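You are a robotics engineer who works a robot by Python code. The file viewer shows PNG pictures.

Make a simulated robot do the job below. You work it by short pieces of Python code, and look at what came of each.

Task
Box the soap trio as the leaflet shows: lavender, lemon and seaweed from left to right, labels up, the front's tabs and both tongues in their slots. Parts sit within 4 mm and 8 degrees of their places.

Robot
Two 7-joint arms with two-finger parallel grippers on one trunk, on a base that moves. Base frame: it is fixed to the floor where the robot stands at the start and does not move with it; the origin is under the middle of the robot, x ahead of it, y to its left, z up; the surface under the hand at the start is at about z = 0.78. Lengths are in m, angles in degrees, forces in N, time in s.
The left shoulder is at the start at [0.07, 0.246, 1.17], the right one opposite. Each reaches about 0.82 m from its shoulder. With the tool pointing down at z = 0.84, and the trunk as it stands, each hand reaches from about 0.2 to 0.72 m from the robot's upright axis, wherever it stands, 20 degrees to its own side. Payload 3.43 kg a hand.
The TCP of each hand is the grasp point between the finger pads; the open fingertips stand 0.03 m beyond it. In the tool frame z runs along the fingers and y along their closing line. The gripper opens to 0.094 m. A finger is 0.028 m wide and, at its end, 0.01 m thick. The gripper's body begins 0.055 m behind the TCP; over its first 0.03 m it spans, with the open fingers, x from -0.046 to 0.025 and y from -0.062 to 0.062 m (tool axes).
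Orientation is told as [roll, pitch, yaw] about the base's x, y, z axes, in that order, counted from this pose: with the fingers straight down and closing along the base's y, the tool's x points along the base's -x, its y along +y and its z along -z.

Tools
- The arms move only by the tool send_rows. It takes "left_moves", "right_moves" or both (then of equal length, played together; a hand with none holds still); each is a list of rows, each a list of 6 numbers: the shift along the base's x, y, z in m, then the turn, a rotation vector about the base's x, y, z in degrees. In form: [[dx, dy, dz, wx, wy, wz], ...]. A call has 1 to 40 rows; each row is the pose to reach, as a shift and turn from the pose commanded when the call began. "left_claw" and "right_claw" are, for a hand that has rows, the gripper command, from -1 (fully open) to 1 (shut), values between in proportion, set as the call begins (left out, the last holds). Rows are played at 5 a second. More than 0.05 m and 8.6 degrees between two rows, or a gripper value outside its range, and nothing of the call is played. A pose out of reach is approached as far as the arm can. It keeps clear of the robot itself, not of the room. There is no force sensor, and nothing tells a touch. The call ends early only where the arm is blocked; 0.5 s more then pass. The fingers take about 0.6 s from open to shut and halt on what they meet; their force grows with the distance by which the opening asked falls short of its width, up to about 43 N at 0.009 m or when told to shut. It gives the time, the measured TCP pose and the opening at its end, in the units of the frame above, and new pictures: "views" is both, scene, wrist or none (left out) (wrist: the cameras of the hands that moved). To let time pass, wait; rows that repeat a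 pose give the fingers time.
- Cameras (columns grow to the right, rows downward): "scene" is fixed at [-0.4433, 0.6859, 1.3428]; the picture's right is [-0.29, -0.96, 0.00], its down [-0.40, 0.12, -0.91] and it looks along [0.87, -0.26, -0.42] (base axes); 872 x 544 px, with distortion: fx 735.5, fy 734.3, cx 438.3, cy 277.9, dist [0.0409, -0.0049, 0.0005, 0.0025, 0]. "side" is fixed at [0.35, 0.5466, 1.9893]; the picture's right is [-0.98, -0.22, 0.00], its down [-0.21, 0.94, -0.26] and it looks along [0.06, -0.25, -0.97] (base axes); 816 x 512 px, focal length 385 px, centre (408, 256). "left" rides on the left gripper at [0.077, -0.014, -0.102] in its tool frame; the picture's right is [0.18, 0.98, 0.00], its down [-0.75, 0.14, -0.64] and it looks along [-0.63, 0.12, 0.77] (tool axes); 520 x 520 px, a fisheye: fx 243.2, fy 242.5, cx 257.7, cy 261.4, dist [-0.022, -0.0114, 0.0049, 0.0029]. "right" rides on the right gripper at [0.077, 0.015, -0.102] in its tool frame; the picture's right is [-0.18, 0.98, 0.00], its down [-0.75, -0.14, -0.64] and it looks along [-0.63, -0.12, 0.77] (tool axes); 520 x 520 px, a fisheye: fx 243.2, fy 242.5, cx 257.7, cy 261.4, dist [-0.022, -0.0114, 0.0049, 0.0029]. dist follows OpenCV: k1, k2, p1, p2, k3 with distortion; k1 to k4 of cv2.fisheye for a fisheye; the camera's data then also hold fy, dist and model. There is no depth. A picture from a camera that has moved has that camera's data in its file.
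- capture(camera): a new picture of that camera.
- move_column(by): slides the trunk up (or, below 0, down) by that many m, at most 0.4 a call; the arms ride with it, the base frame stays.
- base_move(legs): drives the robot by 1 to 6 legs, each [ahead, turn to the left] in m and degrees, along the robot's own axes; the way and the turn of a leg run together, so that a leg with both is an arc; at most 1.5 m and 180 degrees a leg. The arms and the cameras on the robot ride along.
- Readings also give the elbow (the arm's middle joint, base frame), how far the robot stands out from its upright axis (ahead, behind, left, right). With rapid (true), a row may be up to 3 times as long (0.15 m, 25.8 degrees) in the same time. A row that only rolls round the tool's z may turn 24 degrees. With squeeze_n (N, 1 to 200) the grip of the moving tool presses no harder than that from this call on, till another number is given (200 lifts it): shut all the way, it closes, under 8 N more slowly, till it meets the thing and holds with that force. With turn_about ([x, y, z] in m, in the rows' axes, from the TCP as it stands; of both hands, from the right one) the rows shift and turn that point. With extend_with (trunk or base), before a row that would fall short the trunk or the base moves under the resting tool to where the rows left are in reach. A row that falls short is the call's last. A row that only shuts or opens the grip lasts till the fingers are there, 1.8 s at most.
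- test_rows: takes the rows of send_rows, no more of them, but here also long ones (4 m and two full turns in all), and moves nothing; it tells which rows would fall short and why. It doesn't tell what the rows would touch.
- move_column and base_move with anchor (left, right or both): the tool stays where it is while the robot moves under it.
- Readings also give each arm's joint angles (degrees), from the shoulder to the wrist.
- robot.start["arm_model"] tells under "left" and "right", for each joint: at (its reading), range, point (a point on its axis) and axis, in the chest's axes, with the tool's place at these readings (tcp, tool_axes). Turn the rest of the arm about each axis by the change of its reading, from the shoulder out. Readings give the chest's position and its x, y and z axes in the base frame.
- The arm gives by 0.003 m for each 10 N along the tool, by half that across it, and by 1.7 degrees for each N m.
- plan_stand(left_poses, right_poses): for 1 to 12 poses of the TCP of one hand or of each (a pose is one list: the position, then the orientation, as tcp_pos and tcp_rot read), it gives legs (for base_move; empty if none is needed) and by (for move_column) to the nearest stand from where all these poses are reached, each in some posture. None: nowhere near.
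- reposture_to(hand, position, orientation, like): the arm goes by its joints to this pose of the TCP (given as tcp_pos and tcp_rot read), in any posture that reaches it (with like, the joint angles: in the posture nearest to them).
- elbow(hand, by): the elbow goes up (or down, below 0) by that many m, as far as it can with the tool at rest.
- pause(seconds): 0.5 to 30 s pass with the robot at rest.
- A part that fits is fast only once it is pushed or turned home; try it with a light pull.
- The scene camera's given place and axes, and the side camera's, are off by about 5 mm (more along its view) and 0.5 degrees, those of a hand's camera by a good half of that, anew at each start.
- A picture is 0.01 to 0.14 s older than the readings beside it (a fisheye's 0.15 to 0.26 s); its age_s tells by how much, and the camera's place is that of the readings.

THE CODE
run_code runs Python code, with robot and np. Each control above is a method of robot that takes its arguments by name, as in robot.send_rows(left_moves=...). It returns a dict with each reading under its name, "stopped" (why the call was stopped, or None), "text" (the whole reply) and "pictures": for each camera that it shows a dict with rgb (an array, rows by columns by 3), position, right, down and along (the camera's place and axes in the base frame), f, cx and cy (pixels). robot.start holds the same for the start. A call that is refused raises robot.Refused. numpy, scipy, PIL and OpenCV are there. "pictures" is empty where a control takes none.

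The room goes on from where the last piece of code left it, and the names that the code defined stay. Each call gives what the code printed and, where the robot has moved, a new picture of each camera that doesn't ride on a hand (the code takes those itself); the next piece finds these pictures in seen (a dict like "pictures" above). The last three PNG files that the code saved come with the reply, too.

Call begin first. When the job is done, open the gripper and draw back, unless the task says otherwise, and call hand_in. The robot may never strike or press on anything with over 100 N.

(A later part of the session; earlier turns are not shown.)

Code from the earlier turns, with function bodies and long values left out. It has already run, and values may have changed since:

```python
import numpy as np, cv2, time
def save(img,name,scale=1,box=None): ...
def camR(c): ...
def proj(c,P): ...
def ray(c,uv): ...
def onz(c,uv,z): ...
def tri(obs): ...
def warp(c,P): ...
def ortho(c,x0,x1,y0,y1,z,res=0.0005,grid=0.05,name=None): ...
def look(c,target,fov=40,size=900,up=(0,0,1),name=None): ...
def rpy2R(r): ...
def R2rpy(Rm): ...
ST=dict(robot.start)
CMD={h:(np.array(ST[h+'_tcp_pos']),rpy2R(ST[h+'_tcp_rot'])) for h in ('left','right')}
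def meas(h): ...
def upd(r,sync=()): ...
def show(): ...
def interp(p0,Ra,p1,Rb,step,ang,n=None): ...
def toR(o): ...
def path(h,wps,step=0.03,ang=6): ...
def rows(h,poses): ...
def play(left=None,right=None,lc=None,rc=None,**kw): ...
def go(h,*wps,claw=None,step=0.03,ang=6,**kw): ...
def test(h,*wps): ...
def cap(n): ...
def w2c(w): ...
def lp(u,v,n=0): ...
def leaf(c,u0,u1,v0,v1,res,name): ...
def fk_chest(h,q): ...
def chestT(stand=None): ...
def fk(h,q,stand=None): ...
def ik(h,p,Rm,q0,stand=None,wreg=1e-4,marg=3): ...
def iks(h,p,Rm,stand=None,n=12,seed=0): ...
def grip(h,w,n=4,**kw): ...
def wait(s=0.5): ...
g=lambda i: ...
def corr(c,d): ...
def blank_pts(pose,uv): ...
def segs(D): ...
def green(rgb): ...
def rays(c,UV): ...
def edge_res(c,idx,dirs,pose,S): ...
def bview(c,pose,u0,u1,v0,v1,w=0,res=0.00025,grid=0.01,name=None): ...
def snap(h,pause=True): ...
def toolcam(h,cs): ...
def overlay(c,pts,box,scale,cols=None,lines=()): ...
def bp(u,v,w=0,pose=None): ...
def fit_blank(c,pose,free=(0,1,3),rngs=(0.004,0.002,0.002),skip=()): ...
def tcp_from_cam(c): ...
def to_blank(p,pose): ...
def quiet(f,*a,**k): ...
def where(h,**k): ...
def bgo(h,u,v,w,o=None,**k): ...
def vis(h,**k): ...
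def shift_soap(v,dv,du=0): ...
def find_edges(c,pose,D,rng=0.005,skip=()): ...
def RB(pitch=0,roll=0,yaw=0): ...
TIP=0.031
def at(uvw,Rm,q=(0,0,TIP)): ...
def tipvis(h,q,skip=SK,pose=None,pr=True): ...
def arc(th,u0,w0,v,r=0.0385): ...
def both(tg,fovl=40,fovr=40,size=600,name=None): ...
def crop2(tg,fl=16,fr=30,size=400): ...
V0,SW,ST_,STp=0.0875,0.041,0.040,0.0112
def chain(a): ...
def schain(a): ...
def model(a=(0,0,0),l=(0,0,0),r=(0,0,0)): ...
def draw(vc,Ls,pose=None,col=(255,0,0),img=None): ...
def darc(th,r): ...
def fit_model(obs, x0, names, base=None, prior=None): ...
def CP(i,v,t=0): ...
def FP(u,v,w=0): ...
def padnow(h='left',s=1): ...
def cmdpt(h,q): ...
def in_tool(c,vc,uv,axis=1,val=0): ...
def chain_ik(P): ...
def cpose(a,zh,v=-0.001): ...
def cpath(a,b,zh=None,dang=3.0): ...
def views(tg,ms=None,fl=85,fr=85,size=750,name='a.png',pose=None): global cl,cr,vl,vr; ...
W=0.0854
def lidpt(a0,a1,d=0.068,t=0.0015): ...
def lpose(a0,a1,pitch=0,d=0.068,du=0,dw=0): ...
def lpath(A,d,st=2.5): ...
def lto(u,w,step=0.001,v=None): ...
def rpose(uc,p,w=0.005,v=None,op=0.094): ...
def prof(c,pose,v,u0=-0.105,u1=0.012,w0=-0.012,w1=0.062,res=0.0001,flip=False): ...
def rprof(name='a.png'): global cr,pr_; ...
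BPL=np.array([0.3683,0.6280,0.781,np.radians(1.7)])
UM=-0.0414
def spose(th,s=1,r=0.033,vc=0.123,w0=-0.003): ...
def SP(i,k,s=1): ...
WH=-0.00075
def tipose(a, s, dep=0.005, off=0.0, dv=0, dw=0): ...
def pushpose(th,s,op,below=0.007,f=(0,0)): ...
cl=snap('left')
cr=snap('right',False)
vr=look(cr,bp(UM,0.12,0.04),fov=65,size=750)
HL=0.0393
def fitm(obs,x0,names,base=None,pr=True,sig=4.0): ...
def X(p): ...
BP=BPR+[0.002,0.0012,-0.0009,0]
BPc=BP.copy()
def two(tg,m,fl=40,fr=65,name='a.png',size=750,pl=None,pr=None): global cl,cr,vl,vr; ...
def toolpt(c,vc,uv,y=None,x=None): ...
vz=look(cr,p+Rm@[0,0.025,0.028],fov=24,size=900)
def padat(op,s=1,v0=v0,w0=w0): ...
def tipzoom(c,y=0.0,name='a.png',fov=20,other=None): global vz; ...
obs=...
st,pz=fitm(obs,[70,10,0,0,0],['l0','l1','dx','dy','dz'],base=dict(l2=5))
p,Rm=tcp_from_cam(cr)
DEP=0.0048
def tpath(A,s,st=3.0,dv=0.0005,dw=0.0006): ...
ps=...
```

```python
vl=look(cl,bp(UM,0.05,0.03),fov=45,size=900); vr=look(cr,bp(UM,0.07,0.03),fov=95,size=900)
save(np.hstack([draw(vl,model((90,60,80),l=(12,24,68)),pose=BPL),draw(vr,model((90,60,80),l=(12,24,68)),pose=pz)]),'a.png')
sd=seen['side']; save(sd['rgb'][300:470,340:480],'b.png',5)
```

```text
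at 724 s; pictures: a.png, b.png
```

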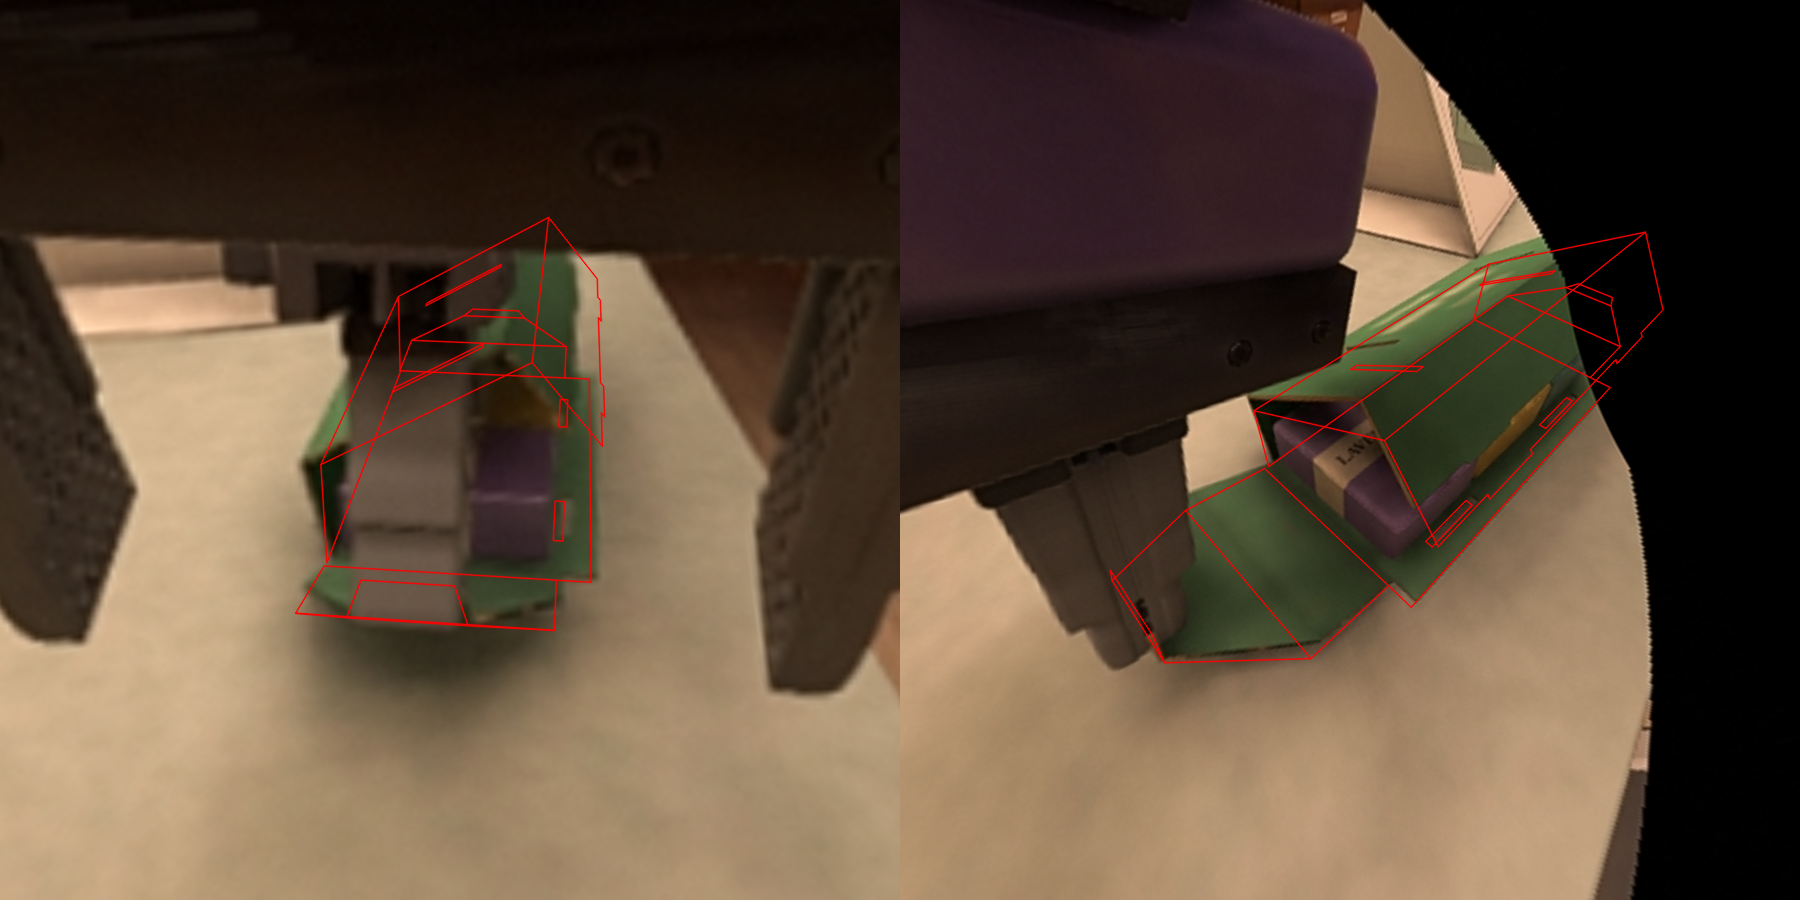

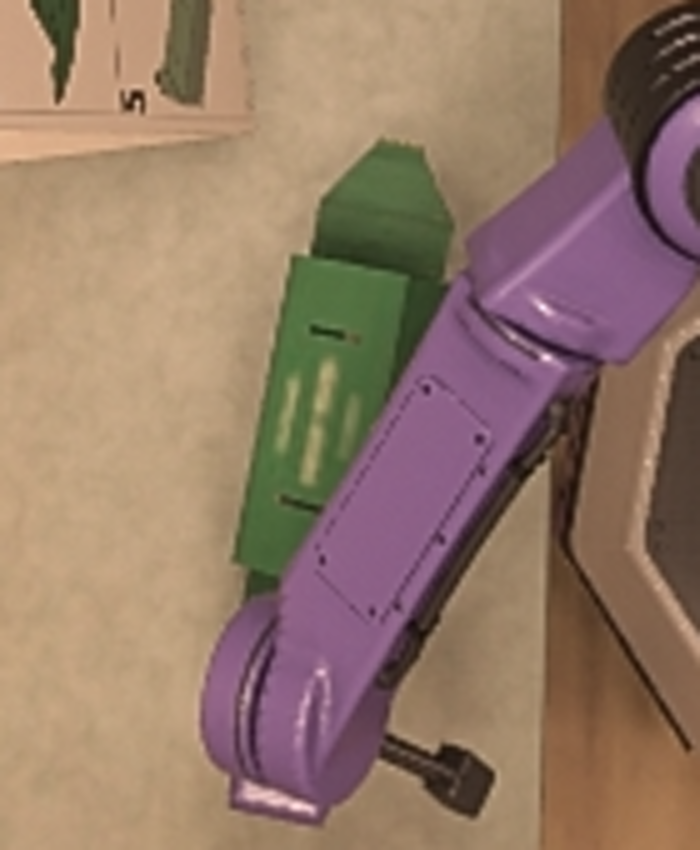

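```python
def X9(p): return (p[0]-900,p[1])
obs=[(vr,X9((1251,397)),CP(1,W)),(vr,X9((1362,402)),CP(2,W)),(vr,X9((1421,513)),CP(3,W)),(vr,X9((1414,601)),FP(-.0936,V0,0)),(vr,X9((1270,467)),SP(0,1)),(vr,X9((1326,640)),SP(1,-1)),(vr,X9((1163,658)),SP(2,-1)),(vr,X9((1190,495)),SP(1,1))]
st,pz=fitm(obs,[83,63,78,20,5,0,0,0,0],['a0','a1','a2','l0','l1','dx','dy','dz','da'])
p,Rm=tcp_from_cam(cr); print('tip centre in box frame',np.round(to_blank(p+Rm@[0,0,TIP],pz)*1000,1),'cmd',cmdpt('right',(0,0,TIP))*1000, schain((st['l0'],st['l1'],5))*1000)
print(chain((st['a0'],st['a1'],st['a2']))*1000)
BP=BPL
obs=[(vl,(304,460),CP(1,W)),(vl,(505,352),CP(2,W)),(vl,(597,578),FP(-.0936,V0,0)),(vl,(308,587),SP(1,1)),(vl,(560,600),SP(1,-1))]
st2,pz2=fitm(obs,[83,63,20,0,0,0],['a0','a1','l0','dx','dy','dz'])
BP=BPc
def corner(a):
    S=schain(a); ps=np.radians(sum(a)); e=np.array([np.cos(ps),np.sin(ps)]); n=np.array([-np.sin(ps),np.cos(ps)])
    return np.round((S[2]+(DEP+0.086)*e+0.048*n+[0,WH])*1000)
for a in [(22,4,79),(22,4,88),(14,4,100),(8,4,108),(5,4,115),(3,4,118)]: print(a,corner(a))
```

```text
{'a0': 78.8, 'a1': 67.0, 'a2': 81.8, 'l0': 24.2, 'l1': 0.6, 'dx': -2.4, 'dy': 0.2, 'dz': -0.2, 'da': -0.1} res [-3.  2.  1.  1.  0. -2.  2.  2. -1. -2. -5.  1.  3.  0.  0. -3.]
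tip centre in box frame [-39.1 161.8  35.2] cmd [-41.4        159.05326938  36.90210694] [[ 87.5          0.        ]
 [124.88639348  16.83025796]
 [161.19113942  33.622084  ]
 [170.908005    39.19187064]]
[[ -1.5          0.        ]
 [  6.09284479  38.2537411 ]
 [-60.06429462  83.23410242]
 [-84.68379838  56.28730234]]
{'a0': 76.7, 'a1': 70.7, 'l0': 21.8, 'dx': -2.0, 'dy': -5.0, 'dz': -1.0} res [ 0.  2.  0. -0. -1. -1. -2. -2.  2.  2.]
(22, 4, 79) [ 92. 107.]
(22, 4, 88) [81. 96.]
(14, 4, 100) [80. 79.]
(8, 4, 108) [80. 68.]
(5, 4, 115) [77. 58.]
(3, 4, 118) [77. 53.]
at 724 s; pictures: none, as the robot has not moved
```

```python
def arcpose(th,psi,s,C,dep=None):
    dep=DEP if dep is None else dep
    t=np.radians(th); q=np.radians(psi); p=np.array(C)+0.081*np.array([np.cos(t),np.sin(t)])+dep*np.array([np.cos(q),np.sin(q)])
    return at((UM,s*p[0],p[1]),RB(0,s*(psi-90),0))
def arcpath(A,s,C,st=2.0):
    out=[]
    for a,b in zip(A[:-1],A[1:]):
        a=np.array(a,float); b=np.array(b,float); n=int(np.ceil(np.abs(b-a).max()/st))
        out+=[arcpose(*(a+(b-a)*t),s,C) for t in np.arange(1,n+1)/n]
    return out
c0_=cmdpt('right',(0,0,TIP)); q=np.radians(105); t=np.radians(24.5)
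CL=c0_[1:]-DEP*np.array([np.cos(q),np.sin(q)])-0.081*np.array([np.cos(t),np.sin(t)]); print(CL*1000)
play(right=arcpath([(24.5,105),(24,112),(15,117)],1,CL)); show()
two((UM,0.12,0.03),None,40,70)
```

```text
[86.58873786 -1.32448968]
left [0.2985 0.911  0.9305] [0.1, -24.9, -88.7] w 0.0938 j [82.5, 80.6, 89.7, 112.9, -48.6, -83.1, -36.9] elb [-0.0011, 1.1456, 1.1447] err mm [-1.4  1.8  1.4]
right [0.3228 0.7766 0.8317] [26.1, 0.3, 1.8] w 0.0008 j [91.7, -3.2, 61.3, 73.0, -53.8, -45.5, 74.4] elb [0.2091, 0.414, 1.1473] err mm [0.3 2.6 1.4]
t 726.2 base [-0.147, 0.6193, -0.2] chest [-0.1479, 0.6182, 1.1534] stopped None
at 727 s; pictures: scene, side, a.png
```

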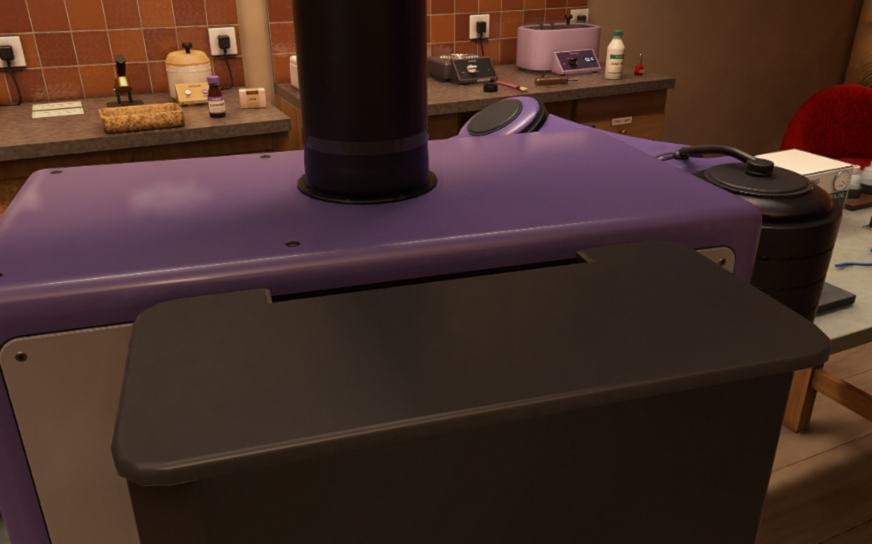

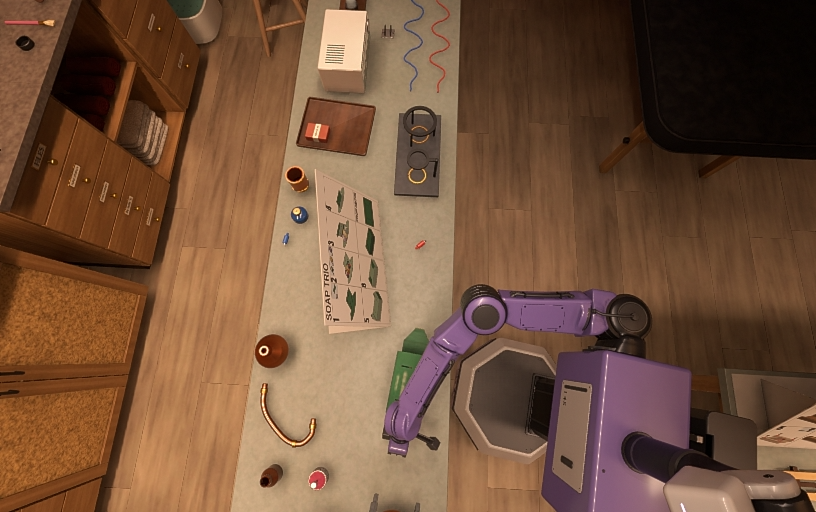

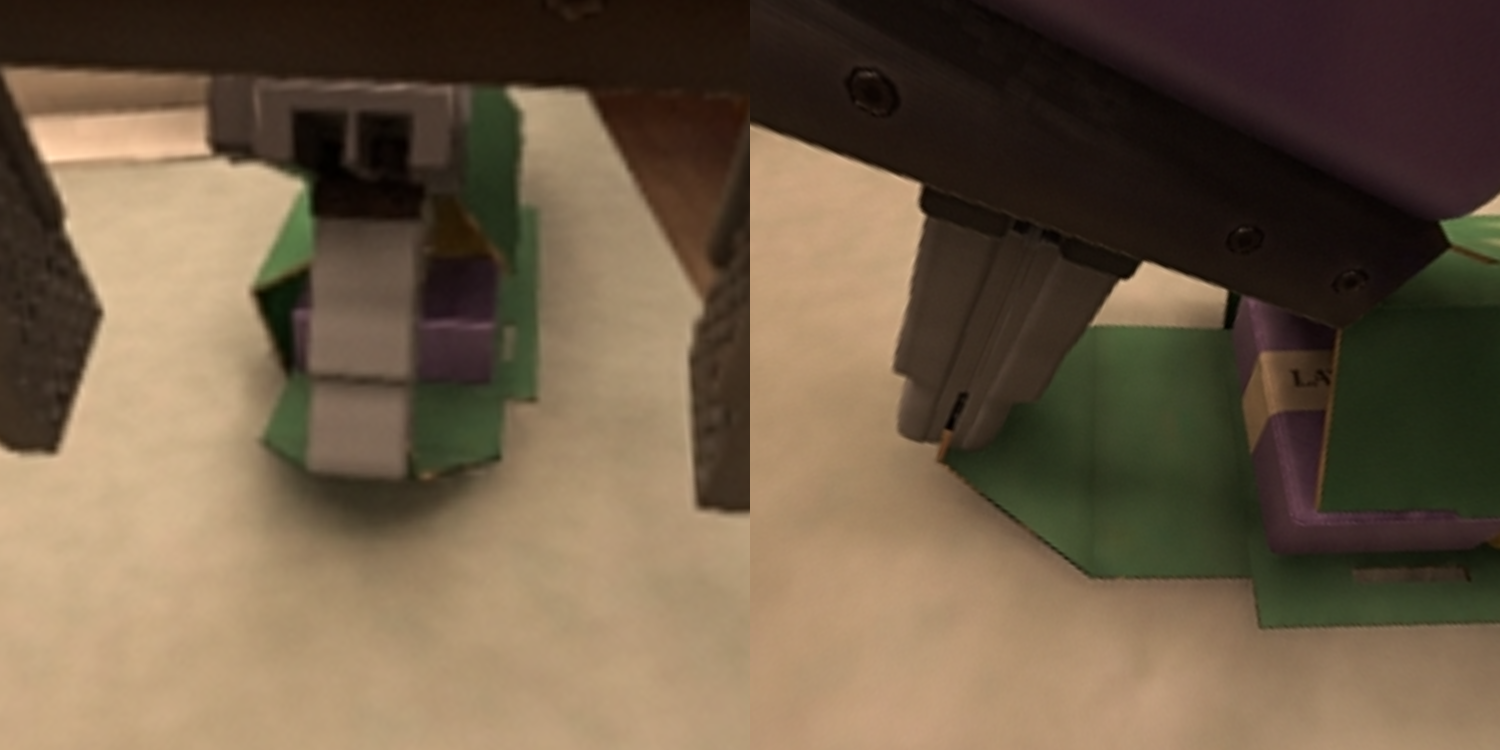

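```python
play(right=arcpath([(15,117),(5,123)],1,CL)); wait(2.0); show()
two((UM,0.12,0.02),None,40,70)
obs=None
```

```text
left [0.2965 0.9102 0.9324] [0.2, -25.0, -88.6] w 0.0938 j [82.9, 80.7, 90.0, 113.1, -48.0, -83.8, -36.4] elb [-0.0007, 1.146, 1.1402] err mm [-3.4  1.   3.3]
right [0.3218 0.7752 0.8193] [32.4, 0.1, 1.8] w 0.0006 j [87.6, 0.7, 63.7, 74.5, -56.7, -39.9, 69.4] elb [0.2086, 0.3927, 1.1236] err mm [-0.7  2.   4.7]
t 730.3 base [-0.1471, 0.6193, -0.2] chest [-0.1488, 0.6194, 1.1493] stopped None
at 731 s; pictures: scene, side, a.png
```

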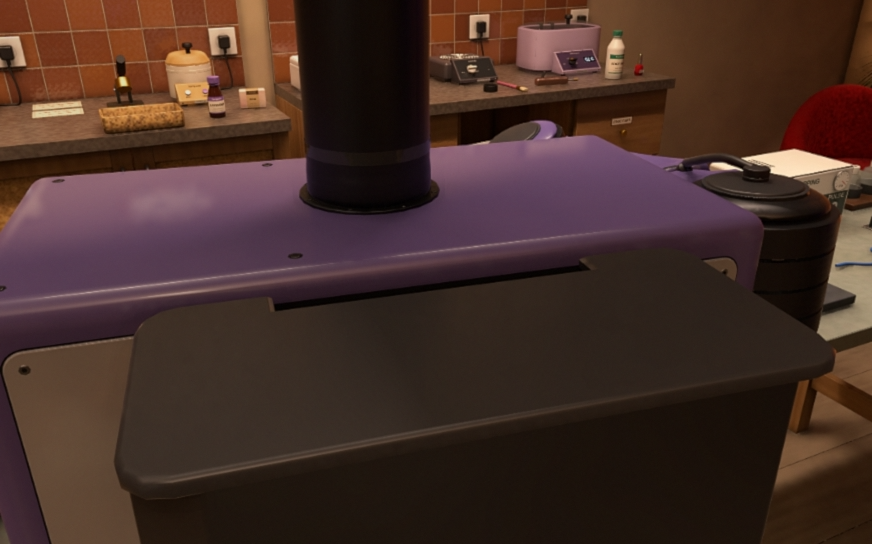

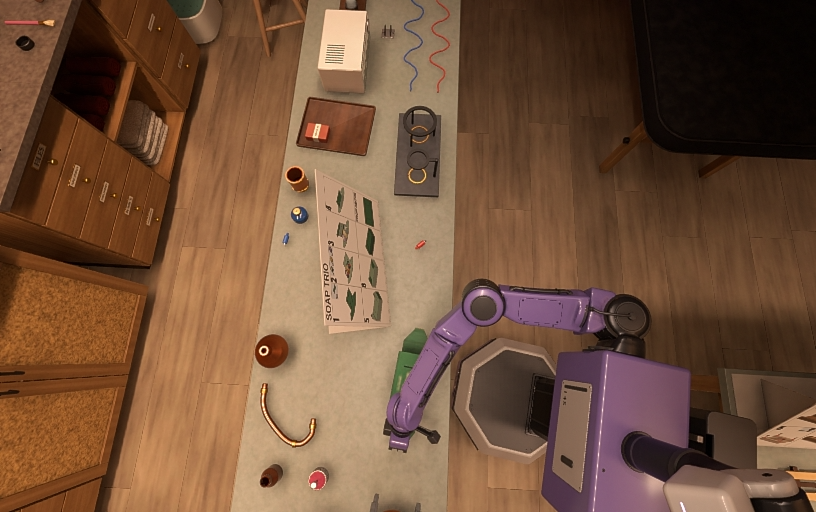

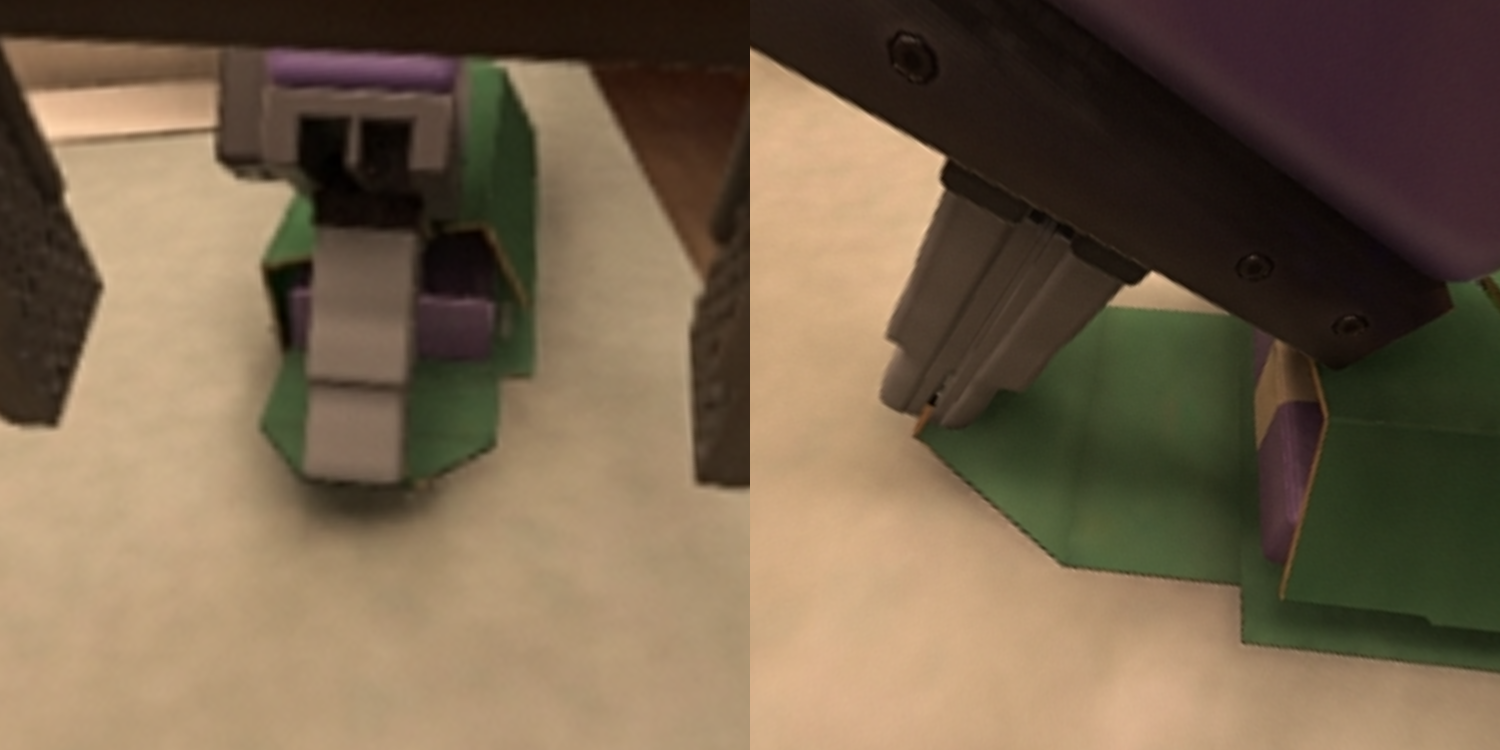

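```python
obs=[(vr,X((1242,642)),FP(-.0936,V0,0)),(vr,X((1241,583)),SP(0,-1)),(vr,X((1062,565)),SP(1,-1)),(vr,X((1105,309)),SP(1,1)),(vr,X((917,435)),SP(2,-1)),(vr,X((1326,418)),CP(2,W)),(vr,X((1284,598)),CP(3,W))]
st,pz=fitm(obs,[83,80,78,5,5,0,0,0,0],['a0','a1','a2','l0','l1','dx','dy','dz','da'])
p,Rm=tcp_from_cam(cr); print('tip centre in box frame',np.round(to_blank(p+Rm@[0,0,TIP],pz)*1000,1),'cmd',cmdpt('right',(0,0,TIP))*1000, schain((st['l0'],st['l1'],5))*1000, R2rpy(Rm))
print(chain((st['a0'],st['a1'],st['a2']))*1000)
tipzoom(cr,fov=24);
```

```text
{'a0': 81.0, 'a1': 83.8, 'a2': 75.6, 'l0': -1.1, 'l1': 20.7, 'dx': -1.1, 'dy': 2.1, 'dz': 1.7, 'da': 0.3} res [ 0. -1. -0.  1.  0.  1. -1. -2.  2.  0.  1. -0. -2.  0.]
tip centre in box frame [-39.1 166.7  12.9] cmd [-41.4        164.66624104   9.76074421] [[ 87.5          0.        ]
 [128.49204142  -0.80779941]
 [166.17289237  12.61432679]
 [176.35583397  17.27776977]] [32.37753455  0.07630515  1.87924638]
[[ -1.5          0.        ]
 [  4.59045652  38.52150489]
 [-72.61619583  59.47700135]
 [-90.65959487  27.74868984]]
at 731 s; pictures: a.png
```

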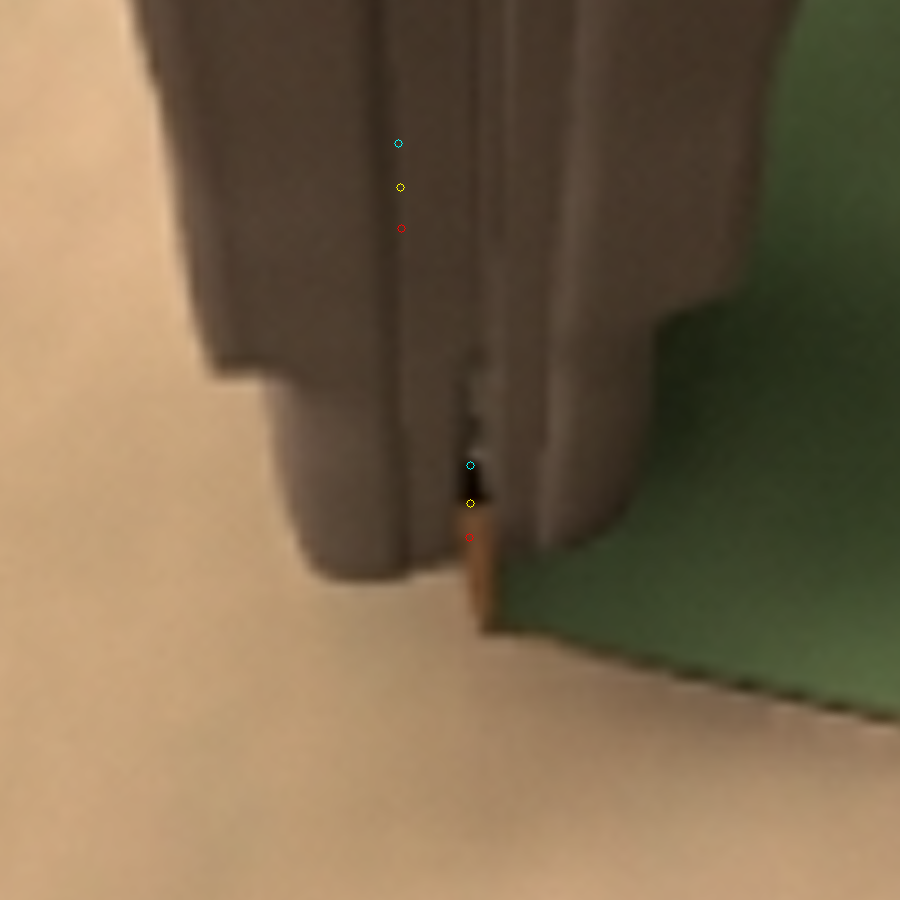

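```python
grip('right',0.0,n=5,squeeze_n=3); show()
go('right',at((UM,0.1650,0.0085),RB(0,33,0)),step=0.0005); wait(1.0); show()
two((UM,0.12,0.02),None,40,70)
tipzoom(cr,fov=24,name='b.png');
```

```text
left [0.2965 0.9102 0.9324] [0.2, -25.0, -88.6] w 0.0938 j [82.9, 80.7, 90.0, 113.1, -48.0, -83.8, -36.4] elb [-0.0007, 1.146, 1.1402] err mm [-3.4  1.   3.3]
right [0.3218 0.7752 0.8193] [32.4, 0.1, 1.8] w 0.0006 j [87.6, 0.7, 63.7, 74.5, -56.7, -39.9, 69.4] elb [0.2086, 0.3927, 1.1236] err mm [-0.7  2.   4.7]
t 731.8 base [-0.1471, 0.6193, -0.2] chest [-0.1488, 0.6194, 1.1493] stopped None
left [0.2965 0.9102 0.9324] [0.2, -25.0, -88.6] w 0.0938 j [82.9, 80.7, 90.0, 113.1, -48.0, -83.8, -36.4] elb [-0.0007, 1.146, 1.1402] err mm [-3.4  1.   3.3]
right [0.3218 0.7752 0.8193] [32.4, 0.2, 1.8] w 0.0006 j [87.6, 0.7, 63.7, 74.5, -56.7, -39.9, 69.3] elb [0.2086, 0.3927, 1.1236] err mm [-0.7  1.6  6. ]
t 733.5 base [-0.1471, 0.6193, -0.2] chest [-0.1487, 0.6194, 1.1493] stopped None
at 734 s; pictures: scene, side, a.png, b.png
```

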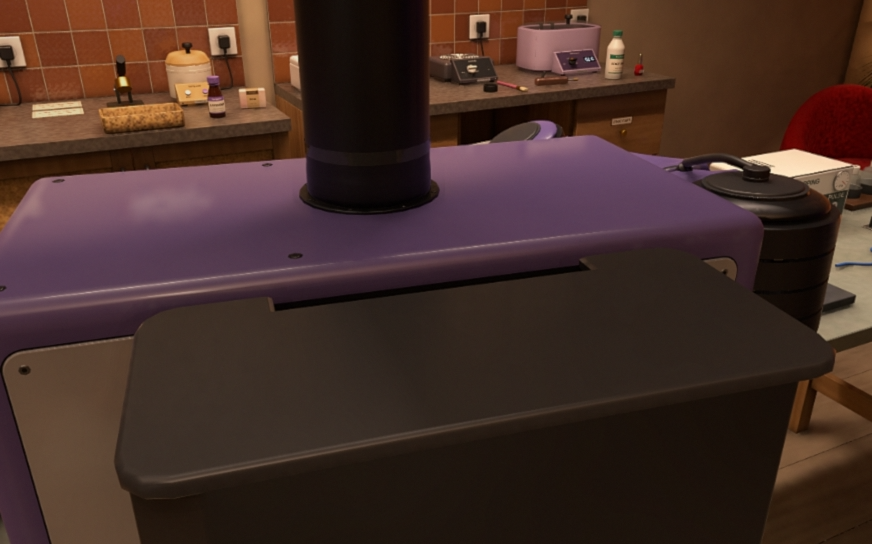

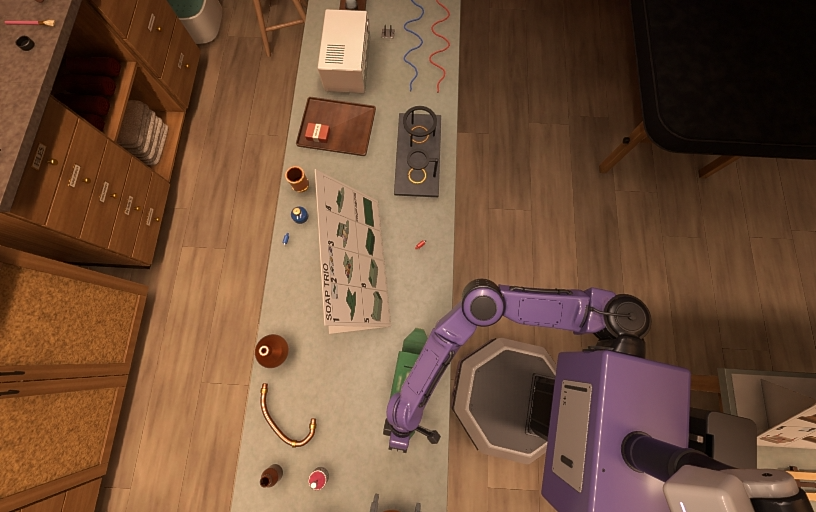

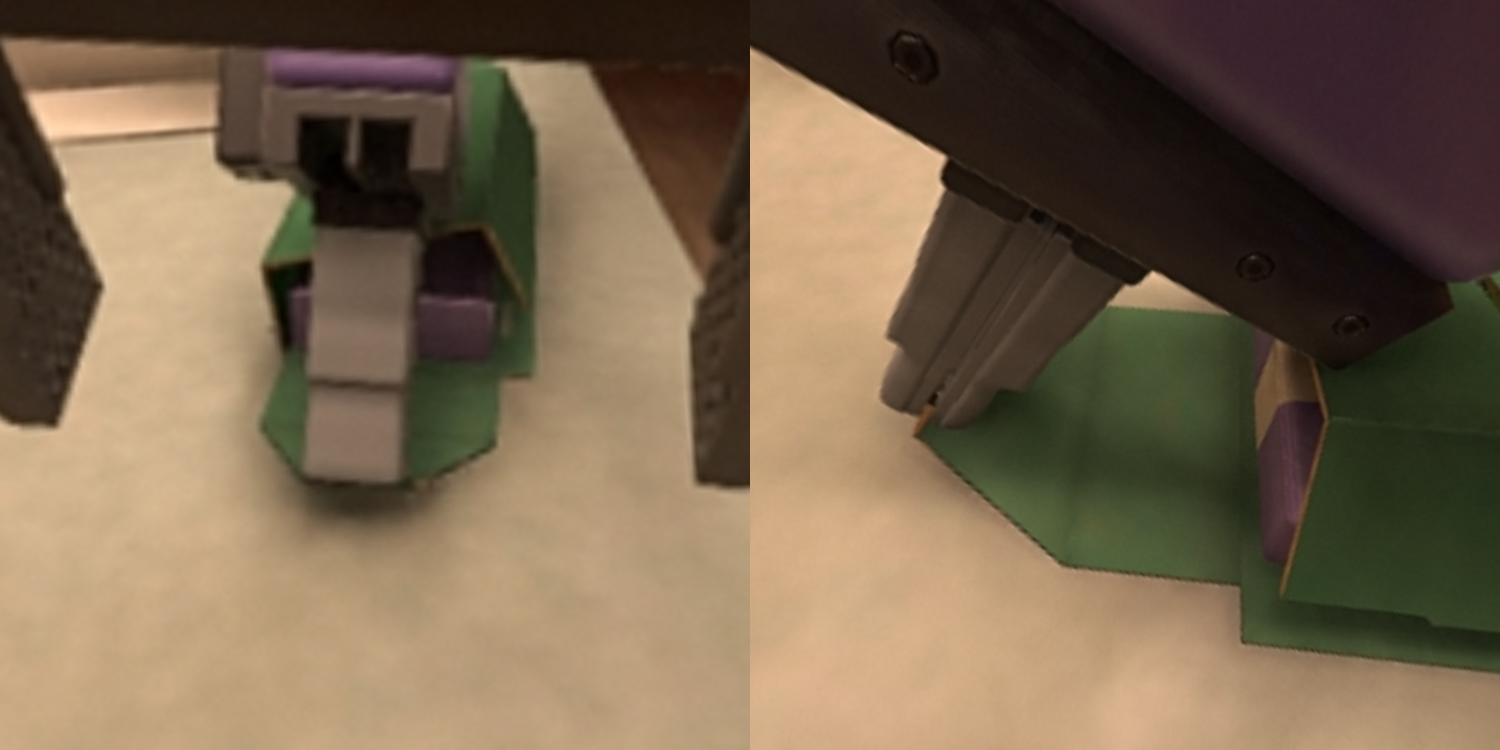

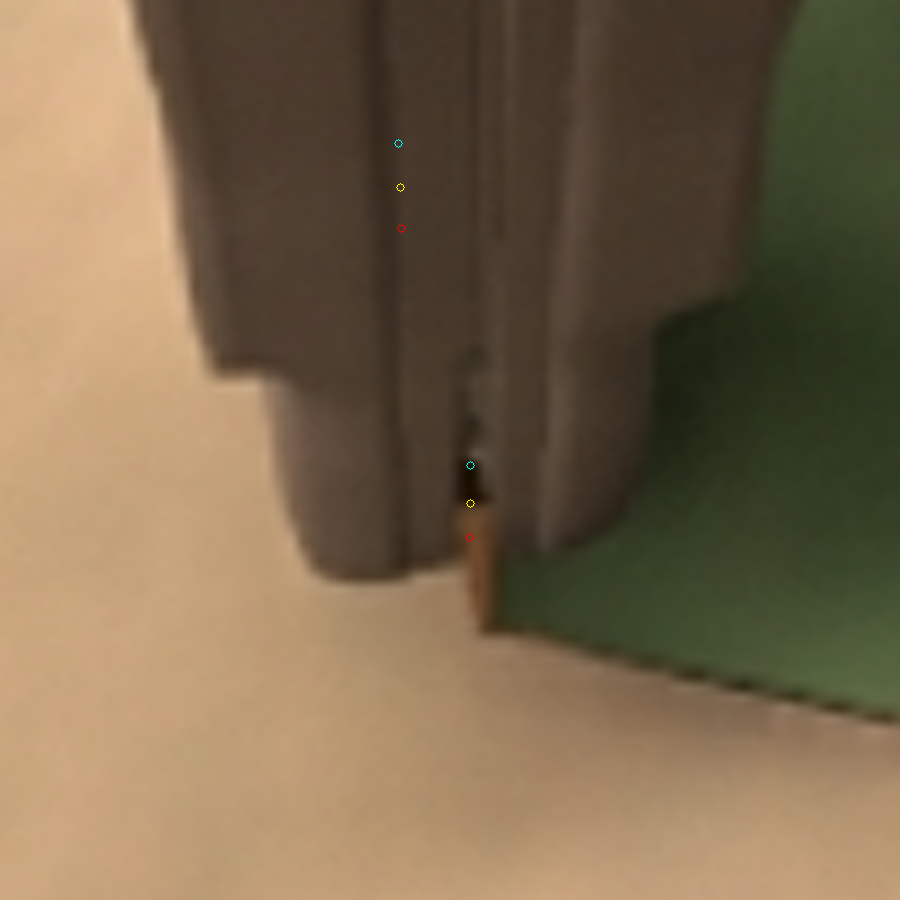

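```python
go('right',at((UM,0.1650,0.0130),RB(0,33,0)),step=0.001); show()
grip('right',0.006,n=4,squeeze_n=6); show()
two((UM,0.12,0.02),None,40,70)
tipzoom(cr,fov=24,name='b.png');
```

```text
left [0.2972 0.9099 0.9321] [0.1, -25.0, -88.6] w 0.0938 j [82.9, 80.7, 90.0, 113.1, -48.0, -83.8, -36.4] elb [-0.0007, 1.146, 1.1402] err mm [-2.7  0.7  3. ]
right [0.3233 0.774  0.8206] [32.4, 0.1, 1.8] w 0.0007 j [88.1, 0.8, 63.6, 75.0, -56.6, -39.9, 69.6] elb [0.209, 0.3905, 1.124] err mm [0.8 0.4 2.8]
t 735.3 base [-0.147, 0.6193, -0.2] chest [-0.1484, 0.6177, 1.1487] stopped None
left [0.2987 0.9098 0.9308] [0.1, -24.9, -88.6] w 0.0938 j [82.9, 80.7, 90.0, 113.1, -48.0, -83.8, -36.4] elb [-0.0007, 1.146, 1.1402] err mm [-1.2  0.6  1.7]
right [0.3232 0.7759 0.8179] [32.9, 0.5, 1.8] w 0.0069 j [87.4, 1.2, 63.7, 74.9, -56.6, -39.2, 68.7] elb [0.2106, 0.3948, 1.122] err mm [0.7 2.3 0.1]
t 736.6 base [-0.1471, 0.6193, -0.2] chest [-0.1472, 0.6184, 1.1478] stopped None
at 737 s; pictures: scene, side, a.png, b.png
```

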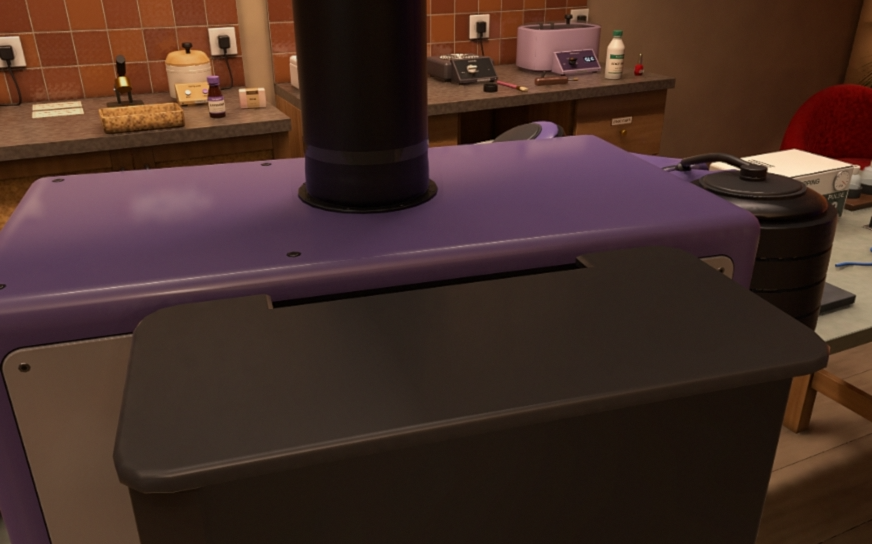

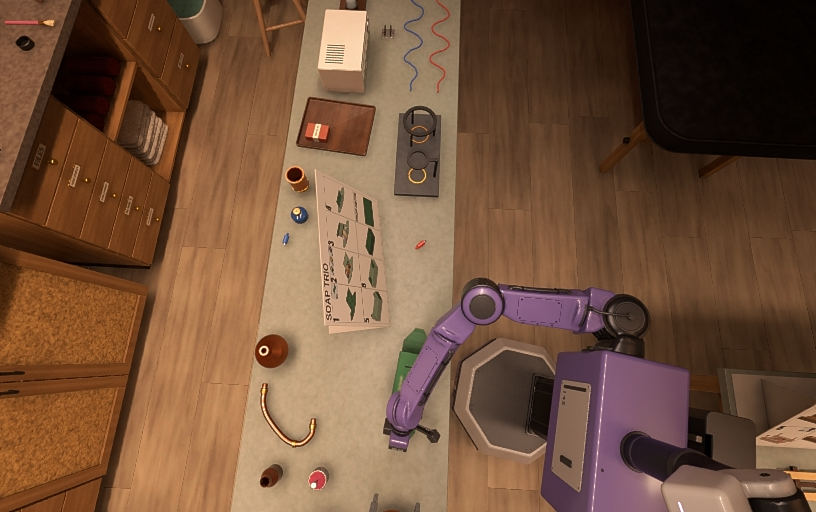

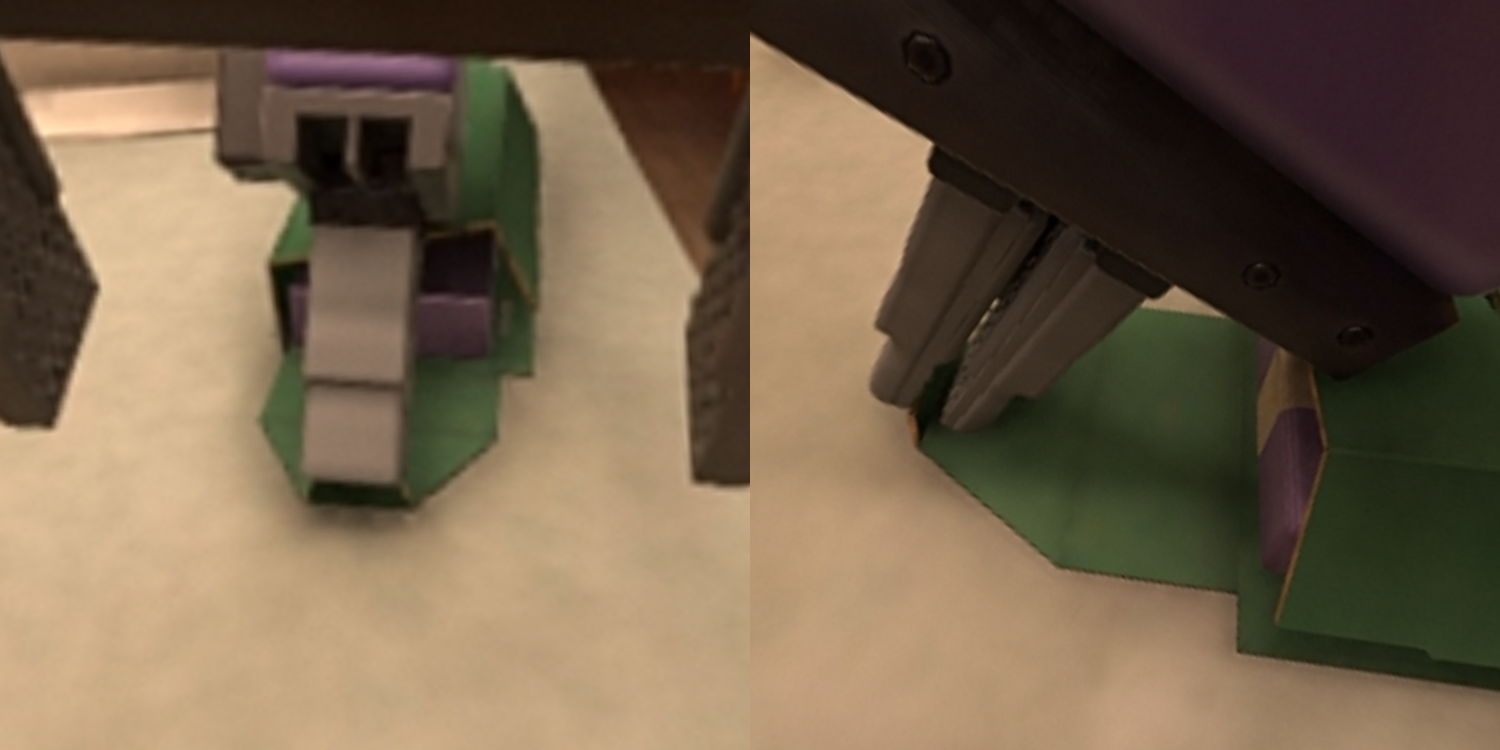

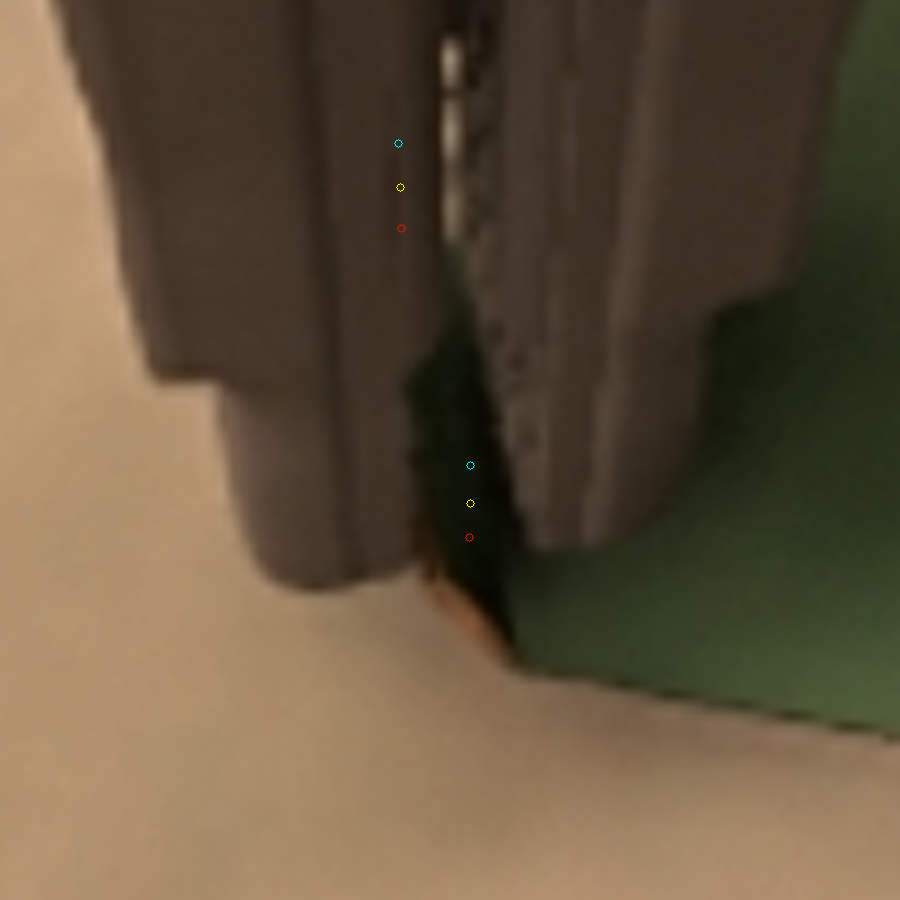

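```python
obs=[(vr,X((1238,651)),FP(-.0936,V0,0)),(vr,X((1238,592)),SP(0,-1)),(vr,X((1058,566)),SP(1,-1)),(vr,X((921,447)),SP(2,-1)),(vr,X((1327,450)),CP(2,W)),(vr,X((1280,621)),CP(3,W)),(vz,(512,660),SP(2,-1)),(vz,(432,575),SP(3,-1))]
st,pz=fitm(obs,[83,80,78,5,5,85,-1,2,1],['a0','a1','a2','l0','l1','l2','dx','dy','dz'])
p,Rm=tcp_from_cam(cr); hw=ST['right_width']/2
for nm,q in [('outer pad edge',(0,hw,TIP)),('inner pad edge',(0,-hw,TIP)),('inner heel',(0,-hw-0.007,TIP-0.001))]: print(nm,np.round(to_blank(p+Rm@q,pz)*1000,1),'cmd',np.round(cmdpt('right',q)*1000,1))
print(np.round(schain((st['l0'],st['l1'],st['l2']))*1000,1))
print(np.round(chain((st['a0'],st['a1'],st['a2']))*1000,1))
```

```text
{'a0': 86.2, 'a1': 79.6, 'a2': 78.6, 'l0': 0.6, 'l1': 2.7, 'l2': 90.9, 'dx': -2.3, 'dy': 1.7, 'dz': 3.1} res [-1.  0.  0. -0. -3.  0. -4. -0.  2. -1. -4.  1.  6.  7. -4. -8.]
outer pad edge [-38.6 169.   12. ] cmd [-41.4 167.9  14.9]
inner pad edge [-38.7 163.3   8.2] cmd [-41.4 162.1  11.1]
inner heel [-38.7 156.9   5.2] cmd [-41.4 155.7   8.1]
[[ 87.5   0. ]
 [128.5   0.5]
 [168.4   2.8]
 [167.6  13.9]]
[[ -1.5   0. ]
 [  1.1  38.9]
 [-76.5  58.4]
 [-92.2  25.5]]
at 737 s; pictures: none, as the robot has not moved
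```

```python
c0_=cmdpt('right',(0,0,TIP))
go('right',at((UM,c0_[1]-0.0015,c0_[2]-0.003),RB(0,33,0)),at((UM,c0_[1]-0.005,c0_[2]-0.0035),RB(0,33,0)),step=0.0007); wait(1.0); show()
two((UM,0.12,0.02),None,40,70)
tipzoom(cr,fov=24,name='b.png');
```

```text
left [0.2984 0.91   0.9307] [0.1, -24.9, -88.6] w 0.0938 j [82.9, 80.7, 90.0, 113.1, -48.0, -83.8, -36.4] elb [-0.0007, 1.146, 1.1402] err mm [-1.5  0.8  1.6]
right [0.3225 0.7712 0.8133] [33.2, 0.3, 1.8] w 0.0064 j [87.1, 1.9, 63.4, 75.4, -56.7, -38.6, 68.0] elb [0.2112, 0.3911, 1.1219] err mm [-0.2  2.6 -1. ]
t 740.5 base [-0.147, 0.6193, -0.2] chest [-0.1476, 0.6186, 1.1479] stopped None
at 741 s; pictures: scene, side, a.png, b.png
```

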